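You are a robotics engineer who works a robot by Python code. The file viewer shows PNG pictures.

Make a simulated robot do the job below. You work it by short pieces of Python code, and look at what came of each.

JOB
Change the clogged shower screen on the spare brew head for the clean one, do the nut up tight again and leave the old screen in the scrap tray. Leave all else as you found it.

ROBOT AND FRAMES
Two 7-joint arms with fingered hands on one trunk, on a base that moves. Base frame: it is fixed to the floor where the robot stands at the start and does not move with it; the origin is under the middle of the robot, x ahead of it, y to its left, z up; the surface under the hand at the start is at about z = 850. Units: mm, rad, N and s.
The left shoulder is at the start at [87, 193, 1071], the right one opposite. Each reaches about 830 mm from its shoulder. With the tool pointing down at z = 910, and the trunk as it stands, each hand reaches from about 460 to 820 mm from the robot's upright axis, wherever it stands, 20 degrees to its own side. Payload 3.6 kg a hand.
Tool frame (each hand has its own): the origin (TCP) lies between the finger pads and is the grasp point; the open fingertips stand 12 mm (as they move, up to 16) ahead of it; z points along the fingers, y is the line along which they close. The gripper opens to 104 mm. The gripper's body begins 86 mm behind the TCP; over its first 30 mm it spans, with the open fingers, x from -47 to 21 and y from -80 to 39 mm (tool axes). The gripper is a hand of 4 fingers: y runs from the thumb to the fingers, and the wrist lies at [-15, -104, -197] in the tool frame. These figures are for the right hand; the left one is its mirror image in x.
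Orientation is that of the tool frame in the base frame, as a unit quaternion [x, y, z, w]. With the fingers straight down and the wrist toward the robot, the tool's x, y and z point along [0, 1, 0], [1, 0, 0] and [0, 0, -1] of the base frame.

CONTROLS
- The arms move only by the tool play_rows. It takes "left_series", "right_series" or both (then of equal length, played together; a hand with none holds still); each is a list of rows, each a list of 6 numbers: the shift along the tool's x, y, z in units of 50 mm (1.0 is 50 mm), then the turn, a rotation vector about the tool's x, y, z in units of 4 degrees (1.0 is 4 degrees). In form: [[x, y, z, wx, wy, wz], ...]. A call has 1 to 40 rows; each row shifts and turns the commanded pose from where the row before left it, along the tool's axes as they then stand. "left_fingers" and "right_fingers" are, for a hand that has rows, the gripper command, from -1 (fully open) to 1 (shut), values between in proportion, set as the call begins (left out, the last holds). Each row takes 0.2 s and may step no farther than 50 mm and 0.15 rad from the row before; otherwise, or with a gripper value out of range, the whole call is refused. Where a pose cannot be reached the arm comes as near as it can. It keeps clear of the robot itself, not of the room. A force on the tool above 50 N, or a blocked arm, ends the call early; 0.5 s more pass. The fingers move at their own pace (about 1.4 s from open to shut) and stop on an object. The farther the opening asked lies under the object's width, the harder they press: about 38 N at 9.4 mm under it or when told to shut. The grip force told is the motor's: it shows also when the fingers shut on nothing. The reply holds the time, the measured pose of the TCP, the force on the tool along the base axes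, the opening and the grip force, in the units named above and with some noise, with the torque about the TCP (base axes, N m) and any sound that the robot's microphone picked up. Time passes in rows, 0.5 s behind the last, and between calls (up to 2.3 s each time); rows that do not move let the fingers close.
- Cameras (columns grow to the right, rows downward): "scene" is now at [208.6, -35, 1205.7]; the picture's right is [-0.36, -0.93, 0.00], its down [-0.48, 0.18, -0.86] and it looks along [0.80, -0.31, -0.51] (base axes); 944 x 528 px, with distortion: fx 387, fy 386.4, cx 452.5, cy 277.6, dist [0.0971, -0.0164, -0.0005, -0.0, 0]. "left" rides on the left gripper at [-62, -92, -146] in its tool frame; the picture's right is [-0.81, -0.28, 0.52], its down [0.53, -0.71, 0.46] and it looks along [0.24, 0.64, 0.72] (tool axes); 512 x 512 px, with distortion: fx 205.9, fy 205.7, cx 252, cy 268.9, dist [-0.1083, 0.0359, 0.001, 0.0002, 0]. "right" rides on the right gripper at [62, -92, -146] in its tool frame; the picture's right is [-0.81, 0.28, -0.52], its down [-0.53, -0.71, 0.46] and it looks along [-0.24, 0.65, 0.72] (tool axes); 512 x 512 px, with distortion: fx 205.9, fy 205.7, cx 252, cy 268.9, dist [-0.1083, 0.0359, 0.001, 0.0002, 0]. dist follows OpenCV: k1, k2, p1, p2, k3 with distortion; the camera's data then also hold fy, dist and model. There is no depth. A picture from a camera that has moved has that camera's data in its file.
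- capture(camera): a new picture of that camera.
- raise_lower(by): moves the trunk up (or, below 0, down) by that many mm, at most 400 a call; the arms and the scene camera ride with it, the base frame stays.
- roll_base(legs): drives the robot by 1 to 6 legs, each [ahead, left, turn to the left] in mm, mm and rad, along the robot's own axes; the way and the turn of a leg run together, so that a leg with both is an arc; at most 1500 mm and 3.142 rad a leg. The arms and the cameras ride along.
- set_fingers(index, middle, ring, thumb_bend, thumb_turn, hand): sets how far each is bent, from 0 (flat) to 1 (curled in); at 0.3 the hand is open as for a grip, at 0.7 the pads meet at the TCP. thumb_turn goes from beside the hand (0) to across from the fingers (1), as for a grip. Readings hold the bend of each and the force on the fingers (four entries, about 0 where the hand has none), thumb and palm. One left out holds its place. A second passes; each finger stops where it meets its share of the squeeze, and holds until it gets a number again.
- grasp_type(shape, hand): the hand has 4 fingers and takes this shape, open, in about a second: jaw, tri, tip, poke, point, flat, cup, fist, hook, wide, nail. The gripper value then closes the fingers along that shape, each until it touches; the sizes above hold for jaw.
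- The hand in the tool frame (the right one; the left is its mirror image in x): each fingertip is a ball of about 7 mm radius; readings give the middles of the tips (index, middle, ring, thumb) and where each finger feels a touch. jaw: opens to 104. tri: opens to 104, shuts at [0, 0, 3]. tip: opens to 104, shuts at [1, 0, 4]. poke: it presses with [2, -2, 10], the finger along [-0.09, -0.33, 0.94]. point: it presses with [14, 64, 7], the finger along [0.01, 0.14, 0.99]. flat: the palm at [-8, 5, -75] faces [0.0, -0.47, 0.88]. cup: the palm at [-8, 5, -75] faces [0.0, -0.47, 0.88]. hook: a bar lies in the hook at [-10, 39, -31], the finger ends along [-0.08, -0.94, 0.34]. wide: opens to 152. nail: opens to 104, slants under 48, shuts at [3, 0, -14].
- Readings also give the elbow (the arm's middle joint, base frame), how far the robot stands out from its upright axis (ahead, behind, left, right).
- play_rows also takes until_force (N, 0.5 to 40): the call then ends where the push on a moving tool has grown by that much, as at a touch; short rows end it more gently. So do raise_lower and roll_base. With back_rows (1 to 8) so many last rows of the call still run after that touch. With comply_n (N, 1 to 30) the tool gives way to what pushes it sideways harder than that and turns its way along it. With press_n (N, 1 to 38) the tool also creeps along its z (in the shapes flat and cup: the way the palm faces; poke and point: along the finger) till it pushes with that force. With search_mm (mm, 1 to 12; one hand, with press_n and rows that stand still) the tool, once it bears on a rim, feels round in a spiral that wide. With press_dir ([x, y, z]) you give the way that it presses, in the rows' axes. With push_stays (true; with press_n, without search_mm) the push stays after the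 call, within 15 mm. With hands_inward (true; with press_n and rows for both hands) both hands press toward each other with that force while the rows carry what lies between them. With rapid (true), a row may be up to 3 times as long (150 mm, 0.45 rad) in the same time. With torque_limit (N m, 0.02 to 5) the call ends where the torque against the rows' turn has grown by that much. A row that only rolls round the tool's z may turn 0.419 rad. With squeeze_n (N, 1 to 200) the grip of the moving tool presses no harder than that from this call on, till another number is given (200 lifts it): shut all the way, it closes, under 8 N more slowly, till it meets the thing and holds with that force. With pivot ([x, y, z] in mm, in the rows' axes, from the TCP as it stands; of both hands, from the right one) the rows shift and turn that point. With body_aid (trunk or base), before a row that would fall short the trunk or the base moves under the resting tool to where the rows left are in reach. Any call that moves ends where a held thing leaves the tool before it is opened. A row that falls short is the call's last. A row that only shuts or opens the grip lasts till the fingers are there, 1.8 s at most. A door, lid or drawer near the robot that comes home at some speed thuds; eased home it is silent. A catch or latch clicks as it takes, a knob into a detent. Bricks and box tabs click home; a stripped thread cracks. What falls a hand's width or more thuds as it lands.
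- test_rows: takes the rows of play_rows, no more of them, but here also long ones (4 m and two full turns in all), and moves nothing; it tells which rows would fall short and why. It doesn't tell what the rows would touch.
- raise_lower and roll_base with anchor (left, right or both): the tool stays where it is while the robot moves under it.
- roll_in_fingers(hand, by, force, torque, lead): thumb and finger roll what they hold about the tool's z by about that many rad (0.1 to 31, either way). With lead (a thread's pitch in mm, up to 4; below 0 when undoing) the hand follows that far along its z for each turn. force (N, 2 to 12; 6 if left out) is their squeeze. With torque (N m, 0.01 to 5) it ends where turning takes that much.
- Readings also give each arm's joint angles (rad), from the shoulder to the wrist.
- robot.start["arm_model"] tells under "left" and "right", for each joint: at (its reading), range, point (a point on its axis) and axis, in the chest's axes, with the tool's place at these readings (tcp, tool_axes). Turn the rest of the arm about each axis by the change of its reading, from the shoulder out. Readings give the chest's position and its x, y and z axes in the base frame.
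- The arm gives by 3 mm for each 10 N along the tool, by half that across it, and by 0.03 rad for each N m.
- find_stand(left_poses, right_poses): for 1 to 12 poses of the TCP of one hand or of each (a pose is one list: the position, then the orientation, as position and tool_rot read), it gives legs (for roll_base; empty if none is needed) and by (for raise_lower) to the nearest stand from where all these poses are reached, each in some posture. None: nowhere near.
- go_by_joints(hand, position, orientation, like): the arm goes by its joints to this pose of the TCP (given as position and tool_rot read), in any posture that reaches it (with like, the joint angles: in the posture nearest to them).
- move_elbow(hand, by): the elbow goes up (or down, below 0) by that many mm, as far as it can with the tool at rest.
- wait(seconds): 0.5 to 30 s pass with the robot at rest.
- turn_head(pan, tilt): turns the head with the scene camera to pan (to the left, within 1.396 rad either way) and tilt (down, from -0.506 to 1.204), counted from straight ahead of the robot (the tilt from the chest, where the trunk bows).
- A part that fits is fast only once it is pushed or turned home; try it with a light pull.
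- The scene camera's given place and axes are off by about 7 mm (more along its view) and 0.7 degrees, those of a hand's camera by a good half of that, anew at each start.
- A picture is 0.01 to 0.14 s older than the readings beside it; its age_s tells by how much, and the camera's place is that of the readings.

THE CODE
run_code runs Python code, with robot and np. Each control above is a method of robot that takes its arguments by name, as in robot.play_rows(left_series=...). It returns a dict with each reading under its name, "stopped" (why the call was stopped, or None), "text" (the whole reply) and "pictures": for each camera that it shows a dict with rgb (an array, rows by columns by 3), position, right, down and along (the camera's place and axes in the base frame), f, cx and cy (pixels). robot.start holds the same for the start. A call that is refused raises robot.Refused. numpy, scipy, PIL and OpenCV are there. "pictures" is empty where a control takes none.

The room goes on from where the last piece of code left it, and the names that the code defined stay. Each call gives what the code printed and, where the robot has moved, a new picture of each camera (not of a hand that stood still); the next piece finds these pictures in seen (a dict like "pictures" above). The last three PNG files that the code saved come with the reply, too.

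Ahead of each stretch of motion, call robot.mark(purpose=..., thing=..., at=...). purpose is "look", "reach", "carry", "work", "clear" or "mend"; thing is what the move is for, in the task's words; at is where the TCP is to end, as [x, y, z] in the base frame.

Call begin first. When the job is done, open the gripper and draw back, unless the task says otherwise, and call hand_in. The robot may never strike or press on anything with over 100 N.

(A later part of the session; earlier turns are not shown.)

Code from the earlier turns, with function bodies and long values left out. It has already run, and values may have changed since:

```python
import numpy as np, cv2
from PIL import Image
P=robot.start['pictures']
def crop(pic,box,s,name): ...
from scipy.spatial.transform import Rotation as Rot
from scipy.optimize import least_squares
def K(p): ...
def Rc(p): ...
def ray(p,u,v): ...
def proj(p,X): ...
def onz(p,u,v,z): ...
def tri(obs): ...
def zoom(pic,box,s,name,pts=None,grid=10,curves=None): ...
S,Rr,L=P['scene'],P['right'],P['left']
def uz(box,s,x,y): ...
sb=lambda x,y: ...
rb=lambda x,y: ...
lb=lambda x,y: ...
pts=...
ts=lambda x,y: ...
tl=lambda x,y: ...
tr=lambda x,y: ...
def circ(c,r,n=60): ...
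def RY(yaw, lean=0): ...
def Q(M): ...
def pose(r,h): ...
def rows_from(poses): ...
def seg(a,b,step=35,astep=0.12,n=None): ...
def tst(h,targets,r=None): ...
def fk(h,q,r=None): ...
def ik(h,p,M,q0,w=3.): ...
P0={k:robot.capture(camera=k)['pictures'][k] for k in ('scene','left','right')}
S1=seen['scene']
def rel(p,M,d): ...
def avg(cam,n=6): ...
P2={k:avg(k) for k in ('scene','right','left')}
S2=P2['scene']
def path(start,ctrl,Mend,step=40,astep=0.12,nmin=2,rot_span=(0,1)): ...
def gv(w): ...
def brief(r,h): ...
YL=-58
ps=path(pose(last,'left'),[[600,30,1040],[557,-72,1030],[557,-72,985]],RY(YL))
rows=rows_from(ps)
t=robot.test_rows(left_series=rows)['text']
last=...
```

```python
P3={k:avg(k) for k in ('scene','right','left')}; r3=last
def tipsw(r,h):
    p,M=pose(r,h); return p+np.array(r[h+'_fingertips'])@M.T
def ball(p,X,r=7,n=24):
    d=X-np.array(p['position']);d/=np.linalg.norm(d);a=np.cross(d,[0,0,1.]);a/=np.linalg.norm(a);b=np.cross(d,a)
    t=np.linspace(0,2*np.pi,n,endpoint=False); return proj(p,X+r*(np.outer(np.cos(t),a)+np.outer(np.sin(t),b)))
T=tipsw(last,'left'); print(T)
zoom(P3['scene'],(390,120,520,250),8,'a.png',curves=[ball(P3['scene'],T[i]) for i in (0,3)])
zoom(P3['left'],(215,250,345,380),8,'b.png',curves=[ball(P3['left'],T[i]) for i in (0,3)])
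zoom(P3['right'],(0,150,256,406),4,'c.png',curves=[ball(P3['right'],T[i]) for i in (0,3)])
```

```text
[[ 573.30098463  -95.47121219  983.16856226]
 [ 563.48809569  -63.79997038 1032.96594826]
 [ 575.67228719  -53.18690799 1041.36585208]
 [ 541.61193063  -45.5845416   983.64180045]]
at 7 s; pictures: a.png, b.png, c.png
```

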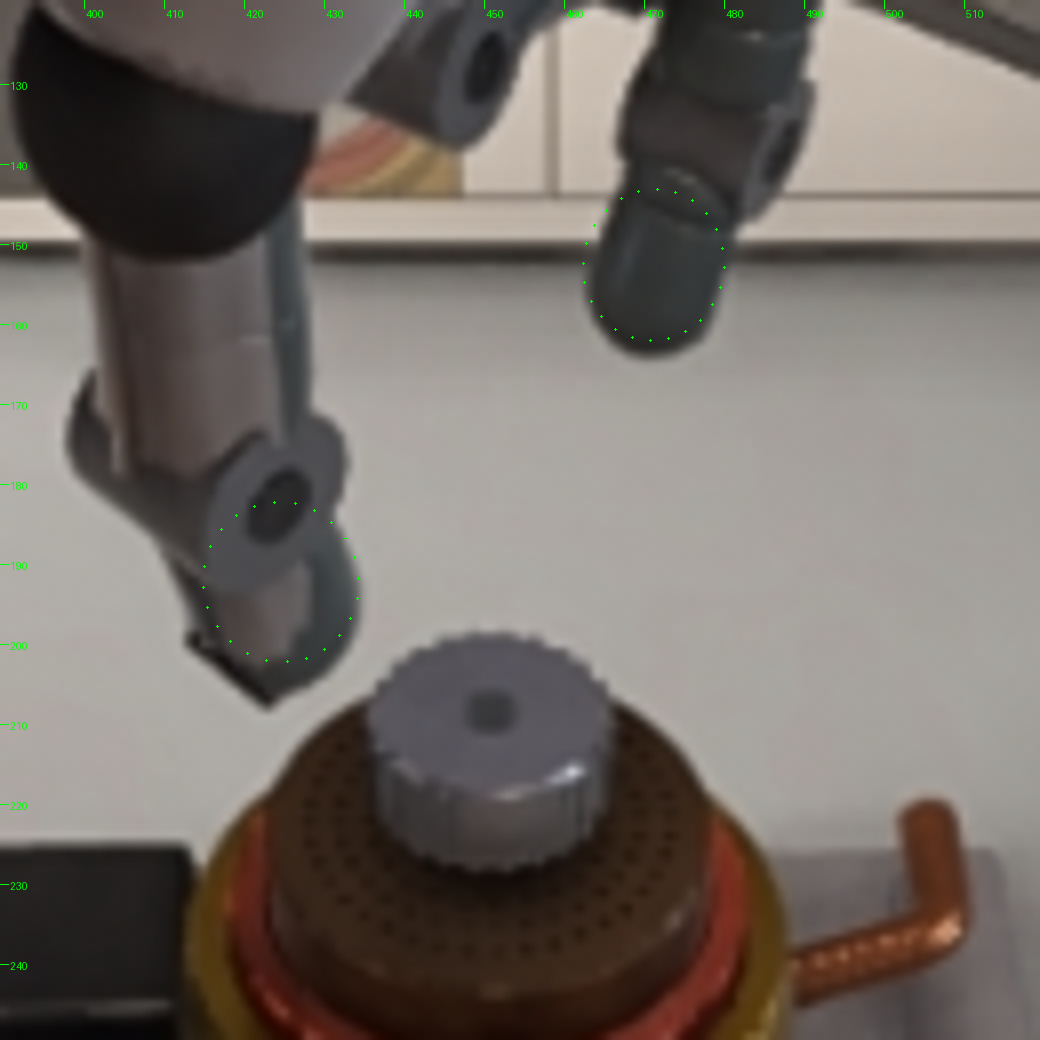

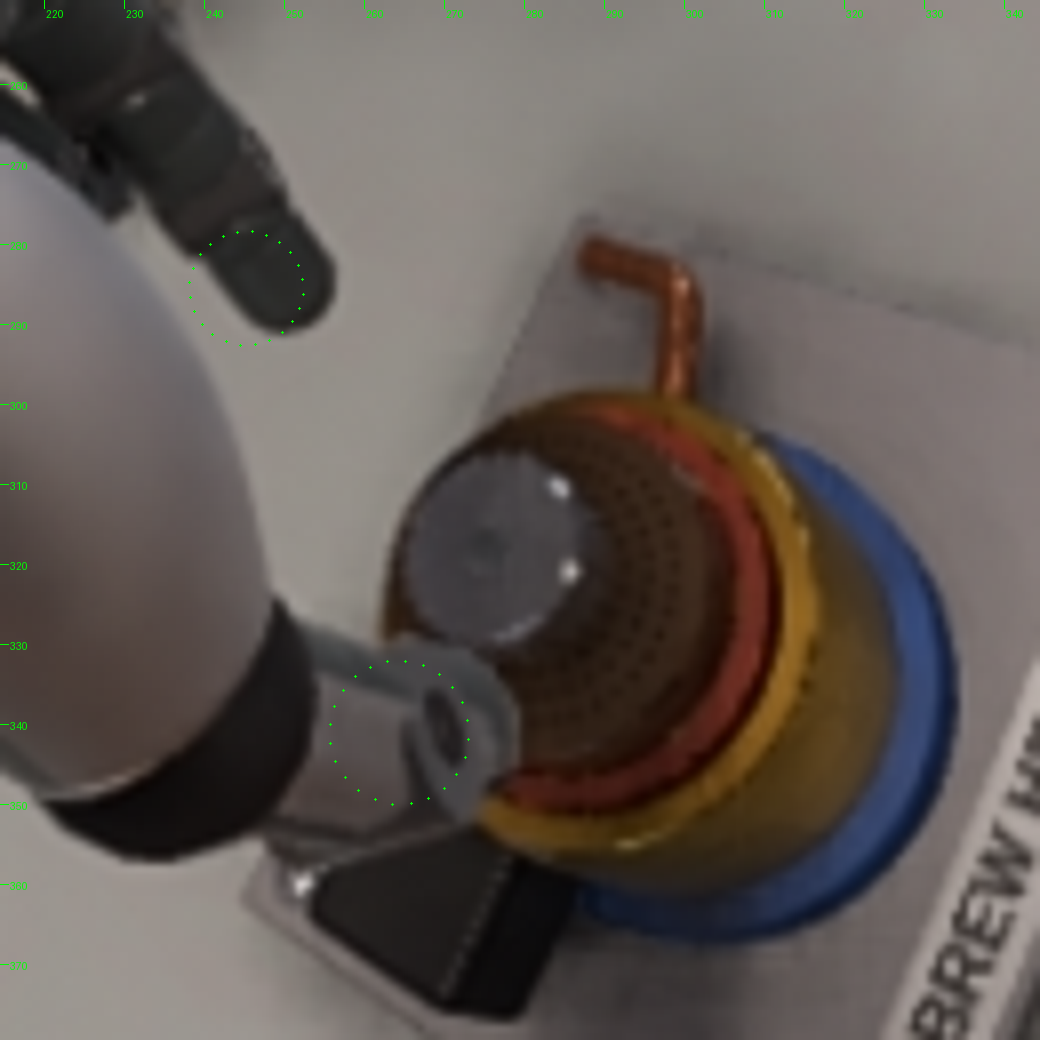

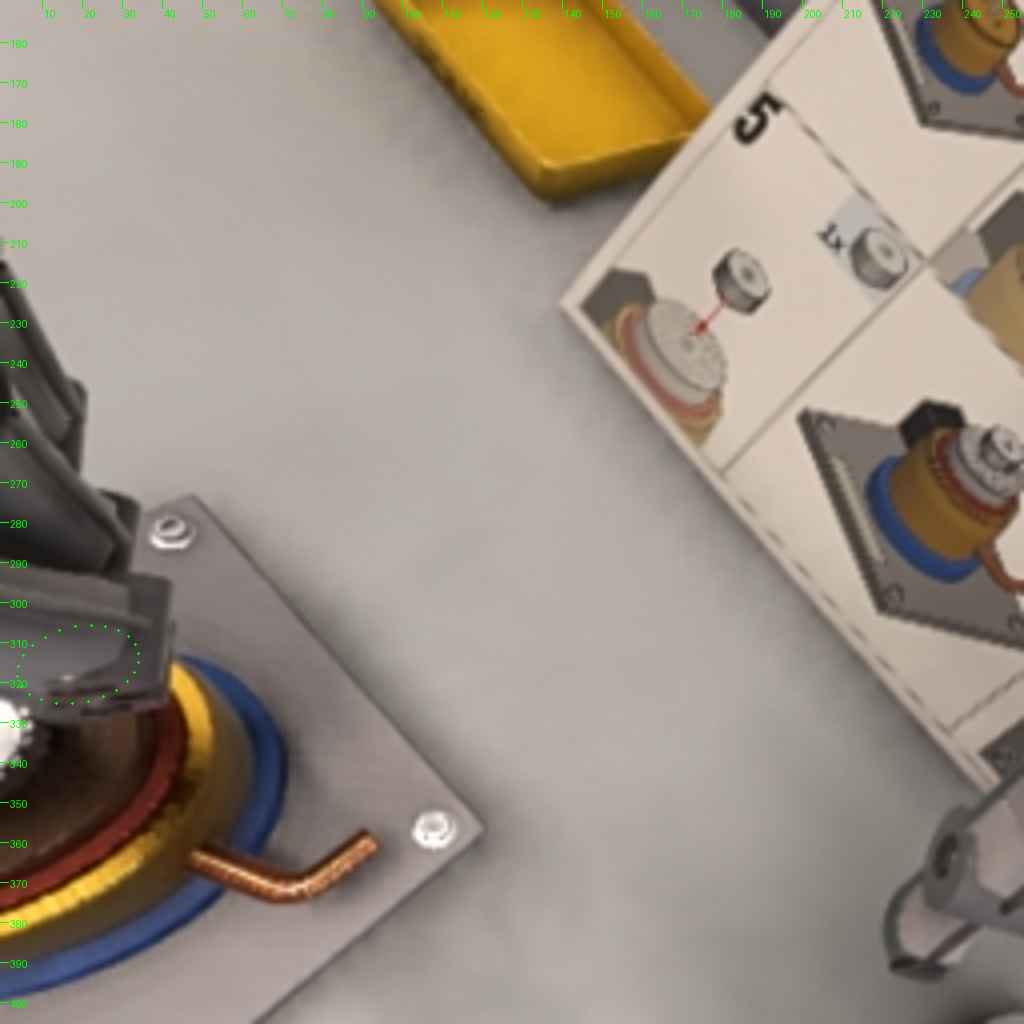

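```python
V={'S0':('scene',0,P0['scene']),'R0':('right',0,P0['right']),'L0':('left',0,P0['left']),'S1':('scene',0,S1),
   'S2':('scene',1,P2['scene']),'R2':('right',1,P2['right']),'L2':('left',1,P2['left']),
   'S3':('scene',1,P3['scene']),'L3':('left',1,P3['left'])}
zoom(S2,(360,295,550,345),6,'a.png'); zoom(S2,(560,20,720,160),7,'b.png'); zoom(P3['left'],(290,285,385,425),7,'c.png')
```

```text
at 7 s; pictures: a.png, b.png, c.png
```

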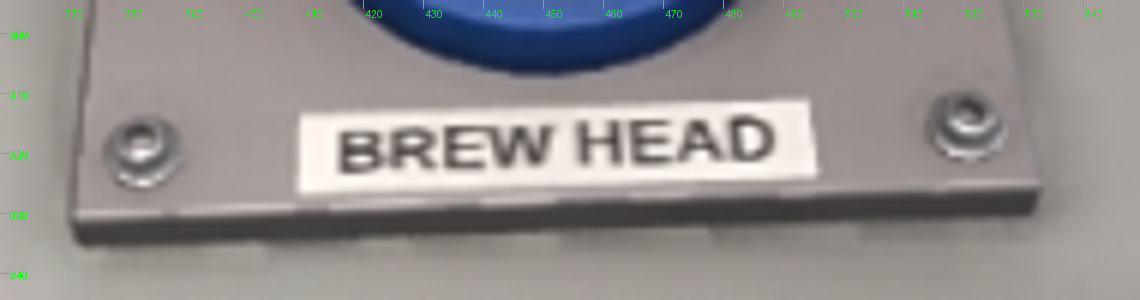

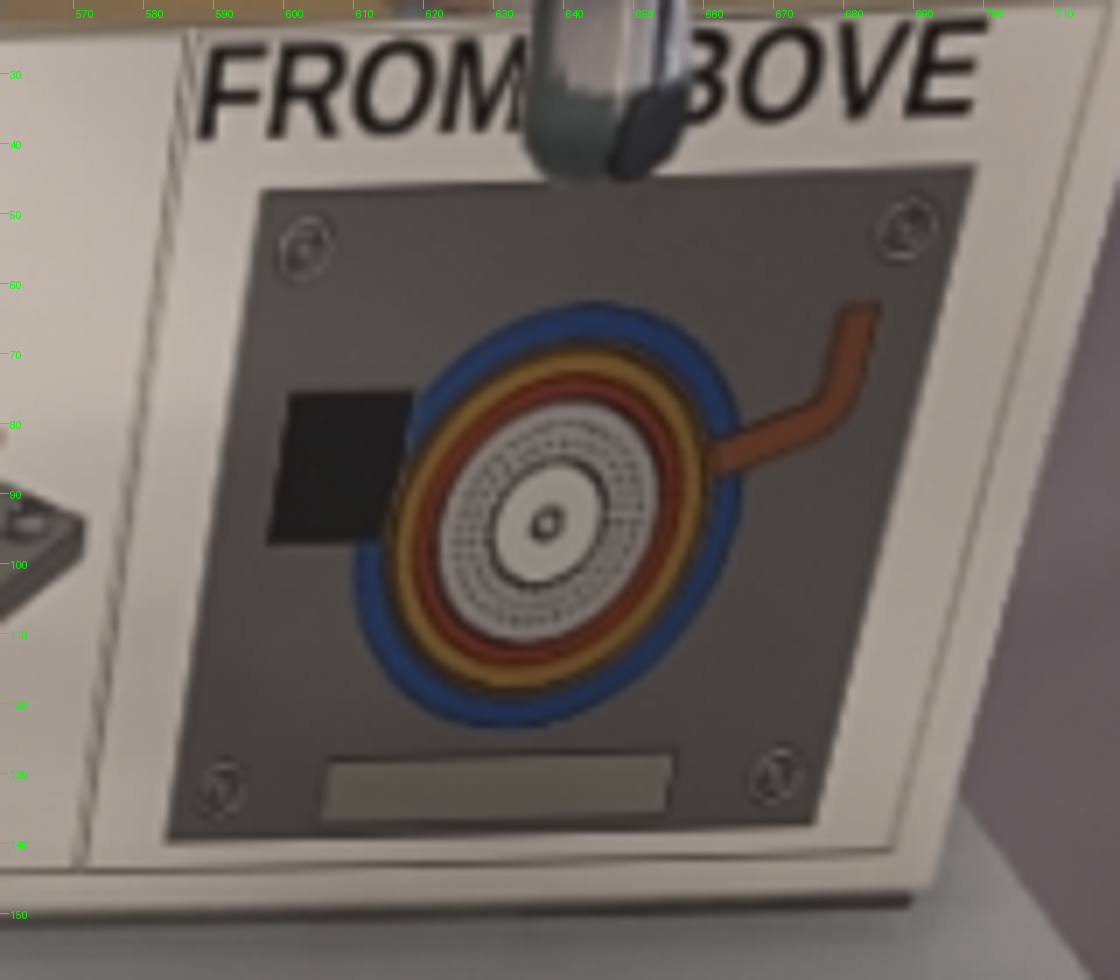

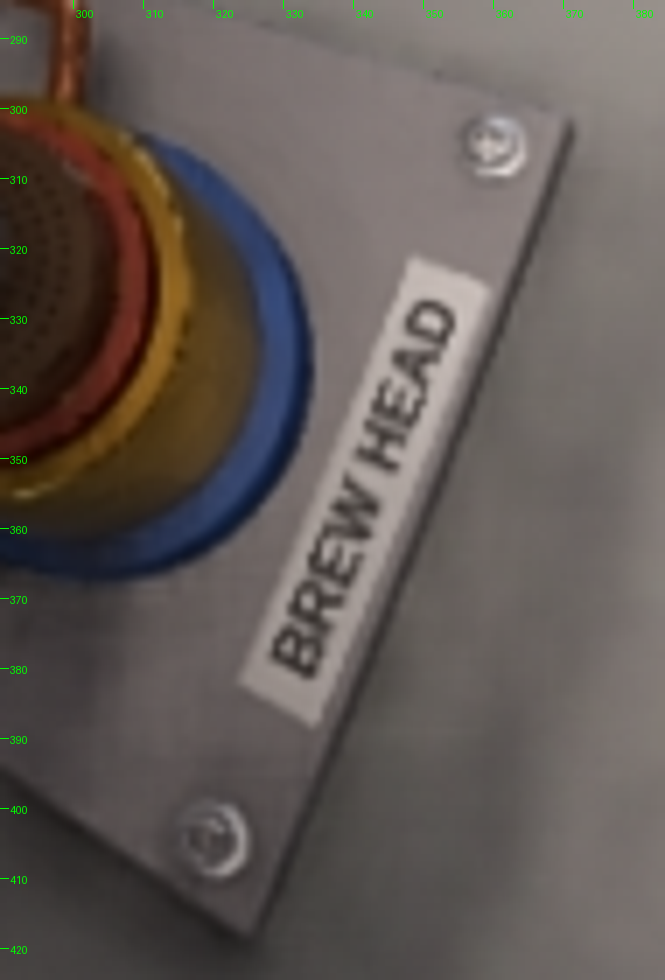

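```python
O=[] # (view, name, u, v, sigma)
def ob(v,n,uv,s=0.5): O.append((v,n,float(uv[0]),float(uv[1]),s))
m={id(S):'S0',id(Rr):'R0',id(L):'L0'}
for k in ('nut','clean','FR corner','FL corner','BR corner','BL corner','cardTL','cardTR','cardBL'):
    for p,u,v in pts[k]: ob(m[id(p)],k,(u,v),0.35 if k in('nut','clean') else (1.5 if (k.startswith('card') and p is L) else 0.7))
for k in ('tFL','tFR','tBL','tBR'):
    for p,u,v in pts[k]: ob(m[id(p)],k,(u,v),1.5)
for n,a,b,c,d in (('l1',(303,733),(70,472),(300,115),(238,681)),('l2',(757,712),(367,797),(808,99),(412,254)),('l3',(752,779),(367,797),(819,176),(492,286)),('l4',(286,800),(70,472),(298,194),(315,728))):
    ob('S0',n,sb(*a),.4); ob('S2',n,uz((360,295),6,*c),.3); ob('S3',n,uz((360,295),6,*c),9e3); ob('L3',n,uz((290,285),7,*d),.3)
ob('R0','l1',rb(175,443),.4);ob('R0','l2',rb(450,755),.4);ob('R0','l3',rb(367,798),.4);ob('R0','l4',rb(69,472),.4)
ob('L0','l1',lb(526,832),.5);ob('L0','l4',lb(570,906),.5)
ob('S2','FL corner',uz((360,295),6,72,216),.7);ob('S2','FR corner',uz((360,295),6,1040,184),.7)
ob('L3','FL corner',uz((290,285),7,245,930),.7);ob('L3','FR corner',uz((290,285),7,569,120),.7)
ob('R2','BR corner',uz((0,150),4,483,828),.7);ob('R2','BL corner',uz((0,150),4,192,494),.7);ob('R2','cardBL',uz((0,150),4,559,303),.7)
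ob('S2','nut',uz((405,190),10,463,196),.25);ob('S3','nut',uz((390,120),8,490,711),.25);ob('L3','nut',uz((215,250),8,489,547),.5)
ob('S2','clean',uz((645,160),14,470,303),.3);ob('R2','clean',uz((225,395),16,465,417),.3)
for n,xy,xy0 in (('q1',(261,190),(797,563)),('q2',(975,164),(1118,563)),('q3',(815,824),(1116,841)),('q4',(165,841),(796,840))):
    ob('S2',n,uz((560,20),7,*xy),.3); ob('S0',n,uz((325,95),4.5,*xy0),.4)
ob('S2','cardBR',uz((560,20),7,930,889),.6);ob('S0','cardBR',uz((325,95),4.5,1182,870),.6)
FIX={}
FIX['Li3']=tipsw(r3,'left')[0]; ob('S3','Li3',uz((390,120),8,655,286),.8); ob('L3','Li3',uz((215,250),8,283,282),.8)
FIX['Lt3']=tipsw(r3,'left')[3]; ob('S3','Lt3',uz((390,120),8,280,603),1.2)
O=[o for o in O if o[4]<100]
CAMS=['scene','left','right']
def corr(p,cam,st,cal):
    Rm=Rc(p); dx=cal[cam]
    pos=np.array(p['position'],float)+Rm.T@dx[:3]; Rm=Rot.from_rotvec(dx[3:]).as_matrix()@Rm
    if st==0:
        b=cal['b']; Rz=Rot.from_rotvec([0,0,b[2]]).as_matrix(); pos=Rz@pos+[b[0],b[1],0]; Rm=Rm@Rz.T
    q=dict(p); q.update(position=pos,right=Rm[0],down=Rm[1],along=Rm[2]); return q
def solve(verbose=True):
    names=sorted({o[1] for o in O}-set(FIX)); X0={}
    for n in list(names):
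        oo=[(V[o[0]][2],o[2],o[3]) for o in O if o[1]==n]
        X0[n]=tri(oo)[0] if len(oo)>1 else onz(*oo[0],860)
    vs=list(V)
    def unpack(x):
        cal={c:x[6*i:6*i+6] for i,c in enumerate(CAMS)}; cal['b']=x[18:21]
        X={n:x[21+3*i:24+3*i] for i,n in enumerate(names)}; X.update(FIX); return cal,X,x[21+3*len(names):].reshape(-1,6)
    def f(x,det=False):
        cal,X,pv=unpack(x); res=[];dd=[]
        for j,v in enumerate(vs):
            oo=[o for o in O if o[0]==v]
            if not oo: continue
            c2=dict(cal); c2[V[v][0]]=cal[V[v][0]]+pv[j]
            q=corr(V[v][2],V[v][0],V[v][1],c2)
            e=proj(q,np.array([X[o[1]] for o in oo]))-np.array([o[2:4] for o in oo])
            res.append((e/np.array([[o[4]] for o in oo])).ravel()); dd+=[(v,o[1],ee.round(1)) for o,ee in zip(oo,e)]
        res.append(cal['scene']/[4,4,6,.008,.008,.008])
        for c in ('left','right'): res.append(cal[c]/[2.5,2.5,3.5,.005,.005,.005])
        res.append(cal['b']/[2,2,.003]); res.append((pv/[.4,.4,.4,.001,.001,.001]).ravel())
        if 'l1' in X: res.append(np.array([X[n][2]-X['l1'][2] for n in ('l2','l3','l4')])/.3)
        res.append(EXTRA(X))
        return dd if det else np.concatenate(res)
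    x0=np.r_[np.zeros(21),np.concatenate([X0[n] for n in names]),np.zeros(6*len(vs))]
    s=least_squares(f,x0,loss='soft_l1',f_scale=2,x_scale='jac',max_nfev=40)
    cal,X,pv=unpack(s.x); C=np.linalg.inv(s.jac.T@s.jac); sd=np.sqrt(np.diag(C))
    if verbose:
        for c in cal: print(c,cal[c].round(4))
        for i,n in enumerate(names): print(n,X[n].round(1),sd[21+3*i:24+3*i].round(1))
        print([d for d in f(s.x,True) if np.abs(d[2]).max()>0.9])
    return cal,X
EXTRA=lambda X:np.zeros(0)
cal,X=solve()
```

```text
scene [-3.9694 -1.56   -0.0547 -0.0001 -0.0143  0.0009]
left [-4.0385  0.1852 -3.6132  0.0009  0.002   0.0024]
right [-3.5039 -2.1111  3.2386 -0.0047 -0.0014  0.0005]
b [ 0.4732  0.1042 -0.    ]
BL corner [643.1 -23.1 859.6] [1.9 1.1 2.6]
BR corner [ 593.2 -163.4  860.3] [1.9 1.5 2.5]
FL corner [522.6  18.3 858.3] [1.4 0.7 2.5]
FR corner [ 473.6 -122.4  858. ] [1.2 1.2 2.3]
cardBL [790.7 -59.8 857.4] [3.4 1.3 3.1]
cardBR [ 641.9 -450.7  857.4] [4.5 5.6 4.2]
cardTL [ 931.3 -112.5 1115.5] [5.4 1.6 1.9]
cardTR [ 773.7 -497.  1117. ] [33.2 26.8  6.2]
clean [ 586.7 -378.7  863.5] [2.  2.6 2.3]
l1 [526.2 -19.2 860.3] [1.3 0.7 2.1]
l2 [499.8 -95.2 860.3] [1.2 1.  2.1]
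l3 [486.5 -90.6 860.3] [1.1 1.  2.1]
l4 [512.8 -14.6 860.4] [1.2 0.7 2.1]
nut [558.4 -72.9 947. ] [1.4 0.8 1.6]
q1 [ 748.1 -338.   956.1] [4.7 3.8 2.8]
q2 [ 704.7 -448.8  956.7] [4.2 4.6 2.8]
q3 [ 655.  -429.3  868.3] [3.7 4.4 3.4]
q4 [ 699.1 -319.   866.9] [4.2 3.5 3.5]
tBL [985.   79.  878.9] [9.5 2.9 5.3]
tBR [934.9 -55.6 879. ] [12.6  3.1  7.3]
tFL [892.2 116.7 877.2] [7.1 2.8 4.6]
tFR [834.6 -18.9 880.1] [6.1 2.  4.4]
[('L0', 'cardTL', array([-1.4, -1.1]))]
at 7 s; pictures: none, as the robot has not moved
```

```python
def C(p,cam): return corr(p,cam,1,cal)
c=X['nut'].copy()
q=C(P2['scene'],'scene')
prof=((0,12.5),(-12,12.5),(-17,23.5),(-26,23.5),(-25.5,28.5),(-31,28.5))
zoom(q,(405,190,505,290),10,'a.png',curves=[proj(q,circ(c+[0,0,dz],r,48)) for dz,r in prof])
q=C(P['right'],'right'); q=corr(P0['right'],'right',0,cal)
zoom(q,(35,190,115,260),12,'b.png',curves=[proj(q,circ(c+[0,0,dz],r,48)) for dz,r in prof])
q=C(P2['scene'],'scene')
zoom(q,(645,160,715,210),14,'c.png',curves=[proj(q,circ(X['clean']+[0,0,dz],r,48)) for dz,r in ((0,23.5),(-12,23.5),(0,3.3))])
print(onz(q,915,421,851),onz(q,600,426,851))
```

```text
[ 301.19498986 -354.84351167  851.        ] [ 377.27184614 -130.13059198  851.        ]
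at 7 s; pictures: a.png, b.png, c.png
```

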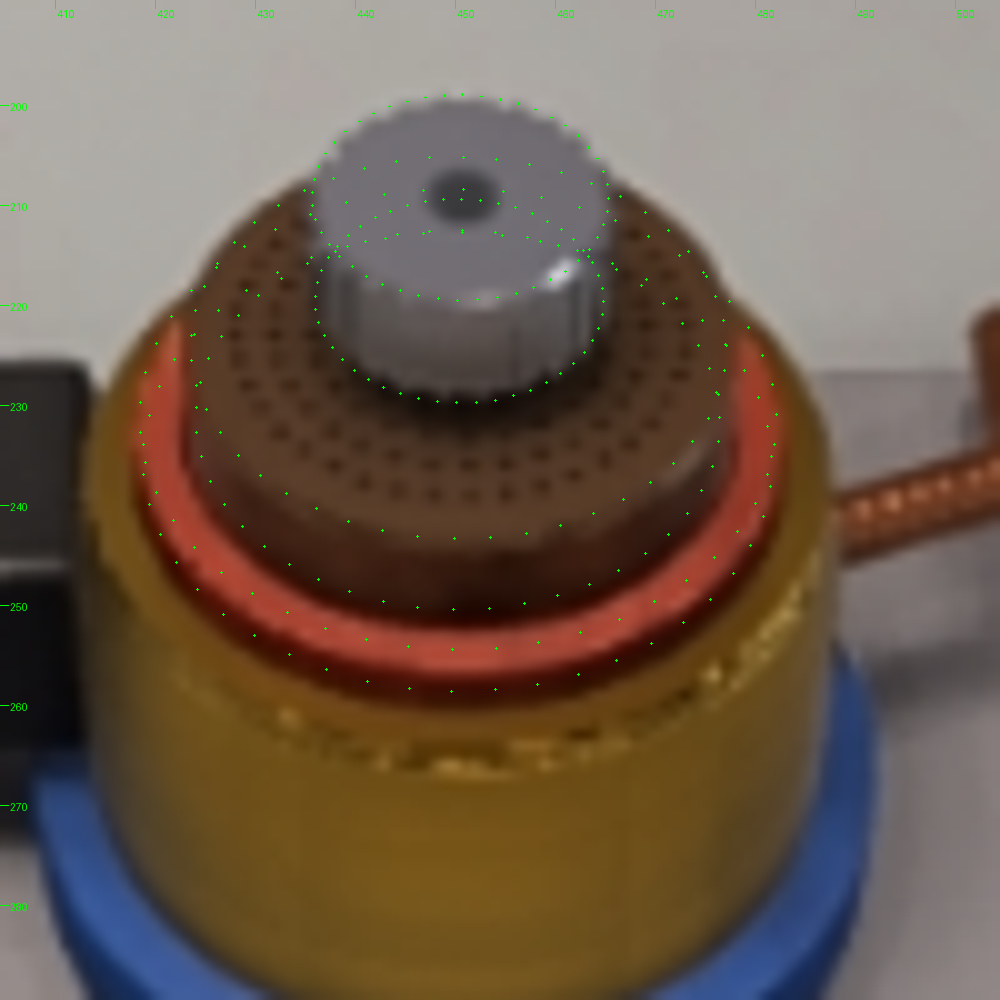

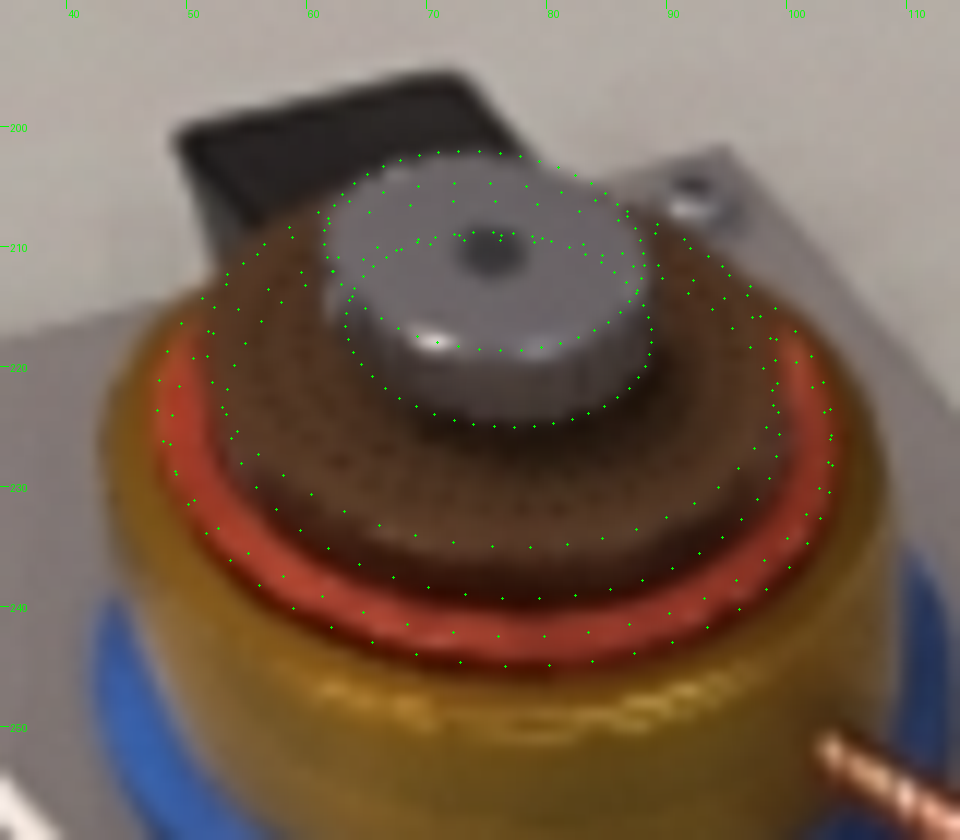

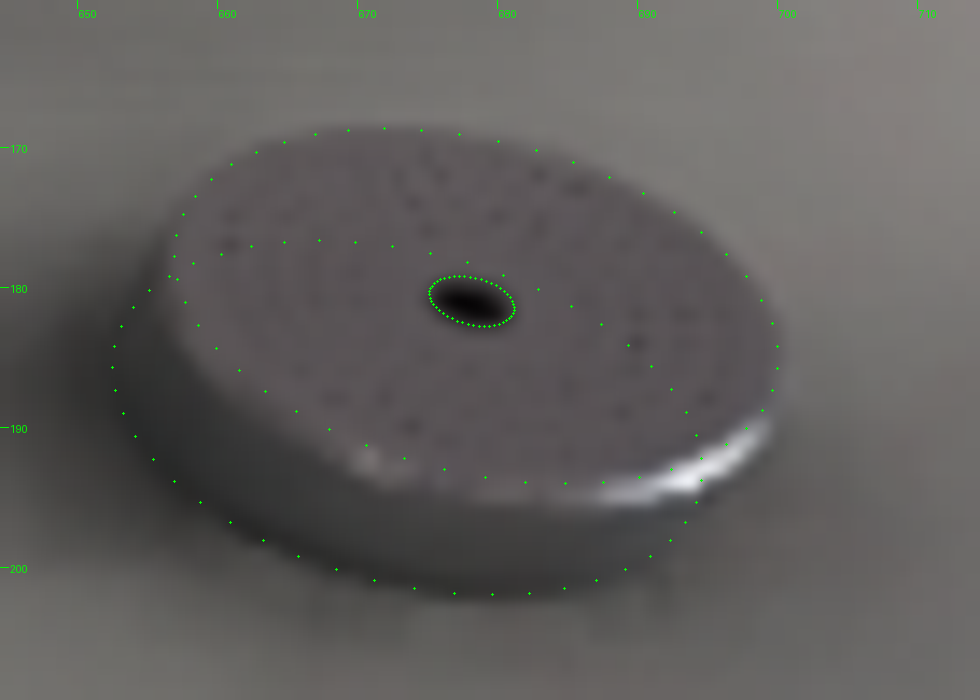

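```python
def go(h,ctrl,M,fingers=None,step=40,astep=0.12,nmin=2,still=0,rot_span=(0,1),**kw):
    global last
    ps=path(pose(last,h),ctrl,M,step,astep,nmin,rot_span)
    rows=rows_from(ps)+[[0.]*6]*still
    t=robot.test_rows(**{h+'_series':rows})['text']
    if not t.startswith('every'):
        print('NOT MOVED',t); return None
    a={h+'_series':rows}
    if fingers is not None: a[h+'_fingers']=fingers
    last=robot.play_rows(**a,**kw); print(len(rows),'rows'); brief(last,h); return last
N=np.array([558.4,-72.9,947.])
robot.mark(purpose='reach',thing='nut',at=[558.4,-72.9,944.5])
go('left',[[558.4,-72.9,970],[558.4,-72.9,944.5]],RY(-78),fingers=gv(40),step=12,astep=0.1,still=2,rot_span=(0,.8))
P4={k:avg(k) for k in ('scene','left')}; r4=last
T=tipsw(last,'left'); print(T[[0,3]],T[[0,3]].mean(0))
q=C(P4['scene'],'scene'); zoom(q,(400,160,510,270),9,'a.png',curves=[ball(q,T[i]) for i in (0,3)]+[proj(q,circ(N,12.5))])
q=C(P4['left'],'left'); zoom(q,(210,260,320,370),9,'b.png',curves=[ball(q,T[i]) for i in (0,3)]+[proj(q,circ(N,12.5))])
```

```text
8 rows
left t 8.6 stop None pos [557.2 -74.2 943.9] yaw -77.8 z [-0.001 -0.006 -1.   ] F [-0.6, 0.7, 0.3] T [0.02, -0.03, 0.0] w 41.4 gf 0.1
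   tips [[0.1, 26.5, 3.8], [8.9, -3.9, -46.2], [25.1, -6.6, -56.1], [0.3, -27.7, 2.9]] ff [0.0, 0.0, 0.0, 0.1, 0.0, 0.1] q [1.995, 0.284, -1.148, 1.923, 1.391, -1.342, 0.225]
    ["left joints allow a turn about the tool's z of: [2.793, -2.967]"]
[[ 562.88107321 -100.1059851   940.25235099]
 [ 551.64780332  -47.07808186  940.83982539]] [557.26443827 -73.59203348 940.54608819]
at 9 s; pictures: scene, left, a.png, b.png
```

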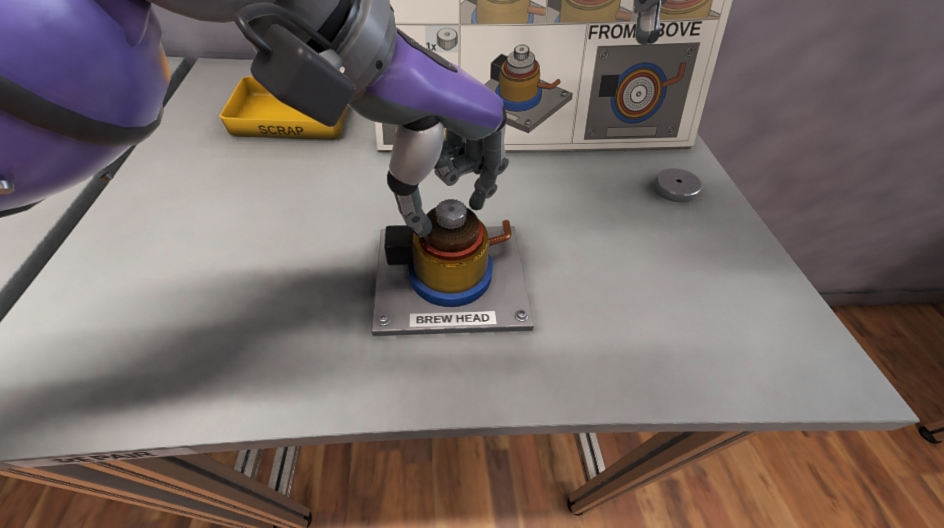

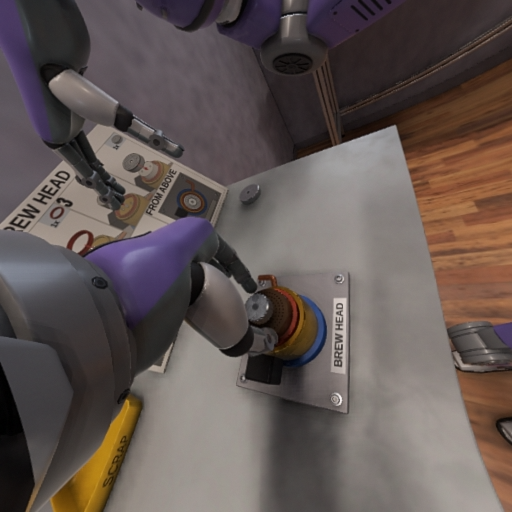

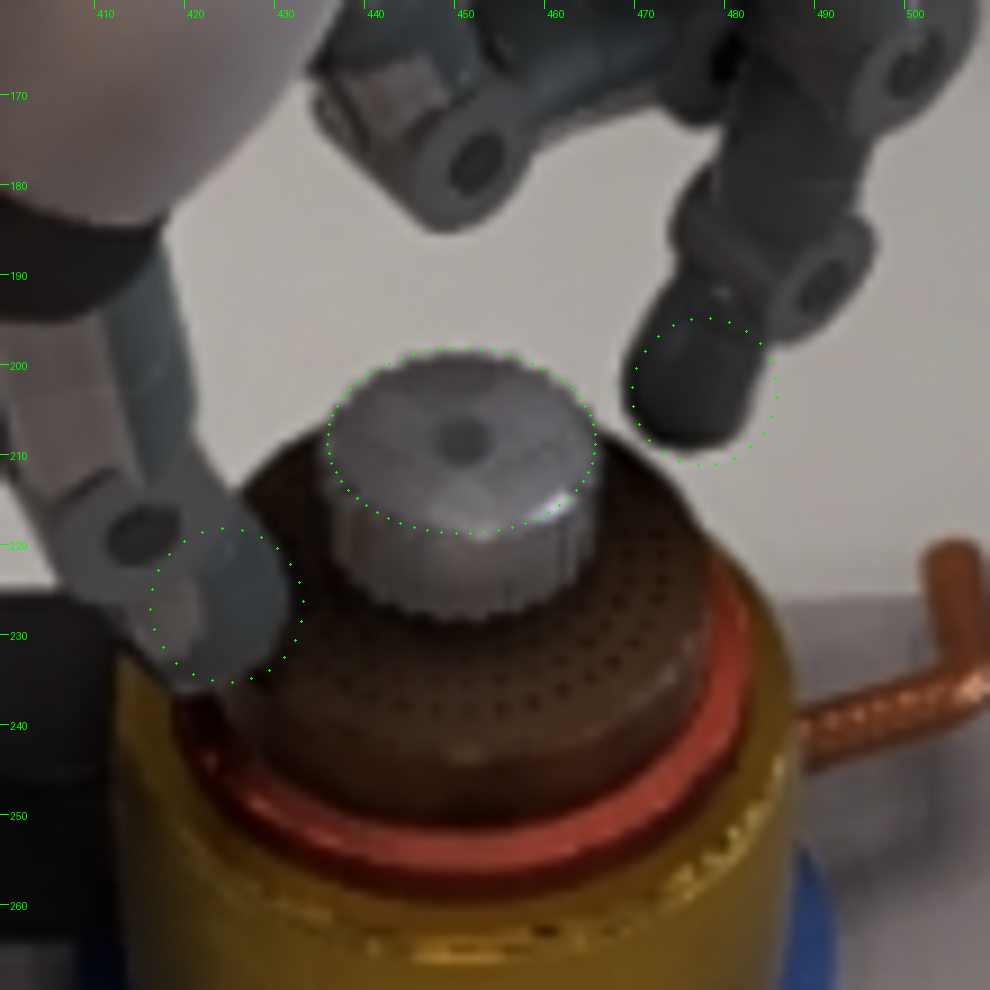

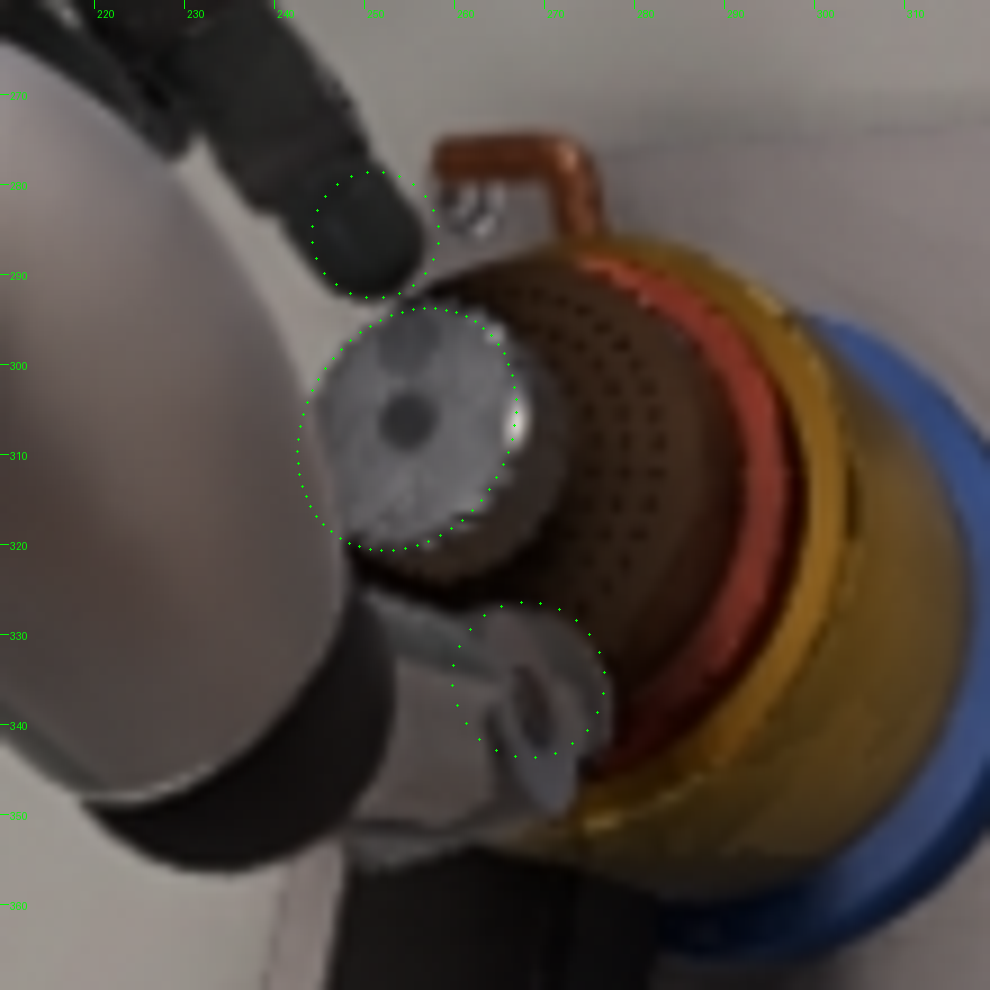

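```python
def rel_rows(h,d,n=1,rz=0.,r=None):
    p,M=pose(r or last,h); v=M.T@np.array(d,float)/50/n
    out=[]
    for i in range(n):
        out.append([*map(float,Rot.from_rotvec([0,0,-rz/n*i]).apply(v)),0.,0.,float(rz/n/np.radians(4))])
    return out
Z=[[0.]*6]
def play(h,rows,fingers=None,**kw):
    global last
    a={h+'_series':rows}
    if fingers is not None: a[h+'_fingers']=fingers
    last=robot.play_rows(**a,**kw); brief(last,h); return last
play('left',rel_rows('left',[0.8,0.3,0.3])+Z*6,fingers=1,squeeze_n=30)
T=tipsw(last,'left'); print(T[[0,3]],T[[0,3]].mean(0)); print(last['text'])
```

```text
left t 11.4 stop None pos [559.3 -73.7 943.1] yaw -77.9 z [-0.001 -0.006 -1.   ] F [-0.9, 0.1, 0.1] T [-0.01, 0.02, 0.0] w 17.7 gf 29.7
   tips [[0.1, 15.8, 3.9], [8.0, -2.6, -59.3], [25.2, -5.2, -64.8], [-0.4, -15.9, 1.9]] ff [27.0, 0.1, 0.0, 0.1, 27.6, 0.0] q [1.995, 0.286, -1.147, 1.922, 1.393, -1.34, 0.22]
    ["left joints allow a turn about the tool's z of: [2.793, -2.967]"]
[[562.69374529 -89.15420956 939.29081377]
 [555.58409873 -58.24652022 941.10951254]] [559.13892201 -73.70036489 940.20016315]
clock: 11.4
left_position: [559.3, -73.7, 943.1]
left_tool_rot: [0.994, 0.105, -0.001, 0.003]
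left_contact_force: [-0.9, 0.1, 0.1]
left_mean force: [-0.43, 0.27, -0.15]
left_wrist_torque: [-0.01, 0.02, 0.0]
left_width: 17.7
left_grasp_force: 29.7
left_shape: tip
left_bend: [0.63, 1.0, 1.0, 0.62, 1.0]
left_finger forces: [27.0, 0.1, 0.0, 0.1, 27.6, 0.0]
left_fingertips: [[0.1, 15.8, 3.9], [8.0, -2.6, -59.3], [25.2, -5.2, -64.8], [-0.4, -15.9, 1.9]]
left_touch: [[-0.3, 13.3, 4.7], -, -, [-0.3, -11.0, 1.8]]
left_joint angles: [1.995, 0.286, -1.147, 1.922, 1.393, -1.34, 0.22]
left_elbow: [529.7, 301.5, 1025.4]
right_position: [646.0, -245.2, 1043.1]
right_tool_rot: [0.708, 0.706, 0.0, 0.0]
right_contact_force: [0.1, 0.3, -0.6]
right_mean force: [-0.16, 0.1, 0.18]
right_wrist_torque: [0.01, 0.02, 0.02]
right_width: 103.8
right_grasp_force: 0.1
right_shape: jaw
right_bend: [0.3, 0.3, 0.3, 0.3, 0.97]
right_finger forces: [0.0, 0.0, 0.0, 0.1, 0.1, 0.1]
right_fingertips: [[6.5, 58.3, 2.7], [-10.9, 59.1, 4.3], [-28.4, 59.6, 0.4], [-0.5, -58.8, 1.1]]
right_joint angles: [1.841, 1.023, -0.525, 1.984, -1.936, 1.871, -2.485]
right_elbow: [399.7, -408.5, 1038.6]
left joints allow a turn about the tool's z of: [2.793, -2.967]
trunk travel left (down, up): [-300.0, 236.0]
robot x, y, heading: [137.9, 42.4, -0.001]
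stands out: [586.0, 285.0, 319.0, 530.0]
chest position: [207.4, 44.1, 1079.7]
chest axes: [[0.8259, -0.0014, -0.5639], [0.0017, 1.0, 0.0], [0.5639, -0.0009, 0.8259]]
head pan, tilt: [-0.37, 0.92]
at 11 s; pictures: scene, left
```

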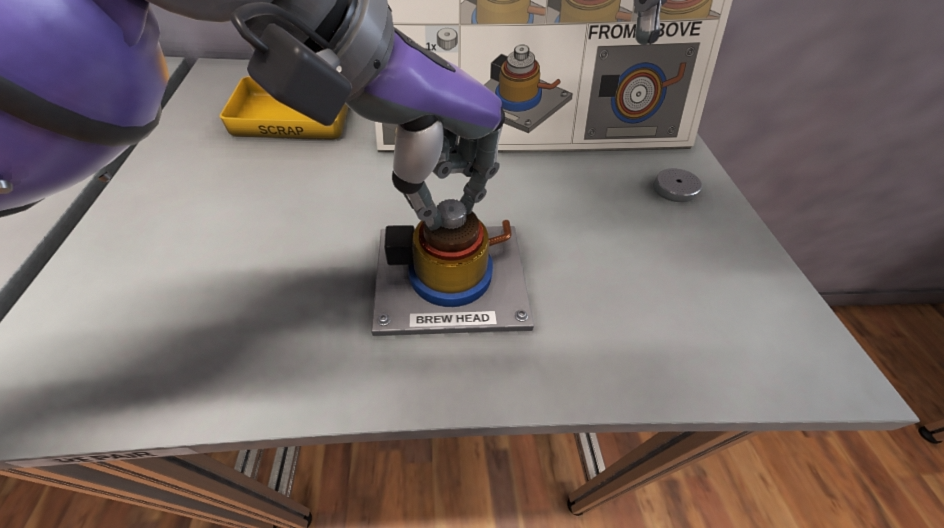

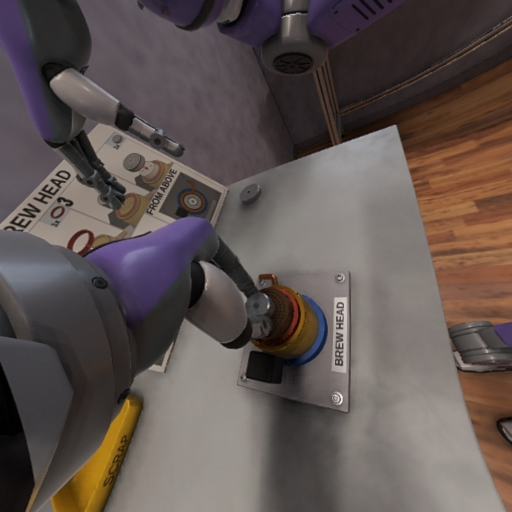

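```python
def reads(h,n=8):
    rs=[robot.capture(camera='scene') for _ in range(n)]
    if h+'_wrist_torque' not in rs[0]: print(rs[0].keys()); return
    o={k:np.mean([r[h+'_'+k] for r in rs],0) for k in ('position','contact_force','wrist_torque','fingertips','width')}
    print('mean pos',o['position'].round(2),'F',o['contact_force'].round(2),'T',o['wrist_torque'].round(3),'w',round(o['width'],1),'tips',o['fingertips'][[0,3]].round(1).tolist(),'touch',rs[-1].get(h+'_touch'),'t',rs[-1]['clock'])
    return o
reads('left')
robot.mark(purpose='work',thing='nut',at=[559,-73.7,943.5])
play('left',rel_rows('left',[0,0,0],3,rz=-0.12),pivot=[-0.3,1.0,0])
reads('left')
```

```text
dict_keys(['stopped', 'text', 'taken', 'pictures'])
left t 13.1 stop None pos [557.5 -73.6 944.8] yaw -71.4 z [-0.003 -0.009 -1.   ] F [-0.3, -0.3, -2.8] T [-0.04, 0.0, -0.1] w 17.2 gf 30.1
   tips [[0.1, 15.8, 3.9], [8.8, -1.7, -59.0], [24.6, -5.2, -67.1], [2.2, -16.0, 2.3]] ff [26.6, 0.0, 0.0, 0.0, 26.8, 0.0] q [2.004, 0.288, -1.157, 1.965, 1.319, -1.358, 0.375]
    ["left joints allow a turn about the tool's z of: [2.967, -2.967]"]
dict_keys(['stopped', 'text', 'taken', 'pictures'])
at 13 s; pictures: scene, left
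```

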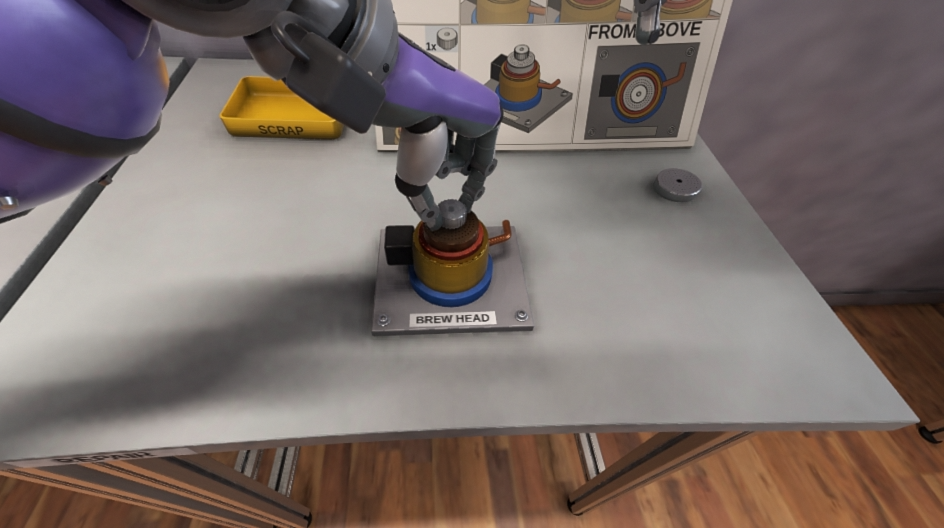

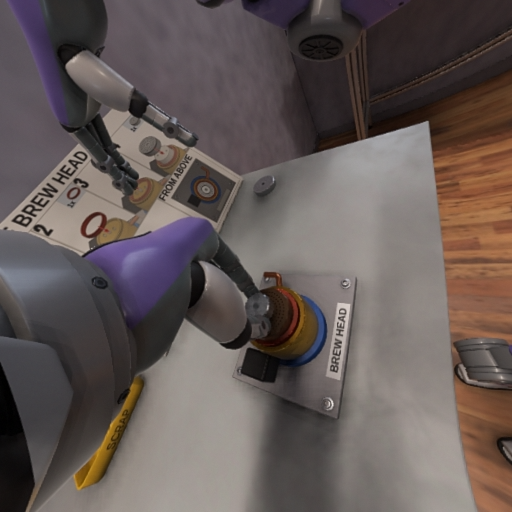

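```python
print(last['left_touch'])
P5=avg('scene',4)
play('left',rel_rows('left',[0,0,0],3,rz=-0.15),pivot=[0,0.5,0])
print(last['left_touch'])
P6=avg('scene',4)
a=zoom(P4['scene'],(425,190,480,240),10,'a.png');b=zoom(P5,(425,190,480,240),10,'a.png');c_=zoom(P6,(425,190,480,240),10,'a.png')
Image.fromarray(np.hstack([np.array(x) for x in (a,b,c_)])).save('a.png')
```

```text
[[-0.2, 13.0, 4.1], None, None, [0.5, -11.6, 1.1]]
left t 14.1 stop None pos [557.6 -73.3 944.7] yaw -62.5 z [-0.001 -0.013 -1.   ] F [-0.3, 2.5, -0.1] T [-0.01, 0.01, -0.05] w 17.1 gf 30.6
   tips [[0.1, 15.8, 3.9], [8.8, -1.7, -59.0], [25.2, -4.2, -65.2], [0.8, -16.3, 2.4]] ff [26.0, 0.0, 0.1, 0.0, 27.9, 0.0] q [2.028, 0.288, -1.189, 2.012, 1.23, -1.386, 0.579]
    ["left joints allow a turn about the tool's z of: [3.142, -2.793]"]
[[-0.1, 13.5, 4.5], None, None, [-0.3, -11.2, 2.2]]
at 14 s; pictures: scene, left, a.png
```

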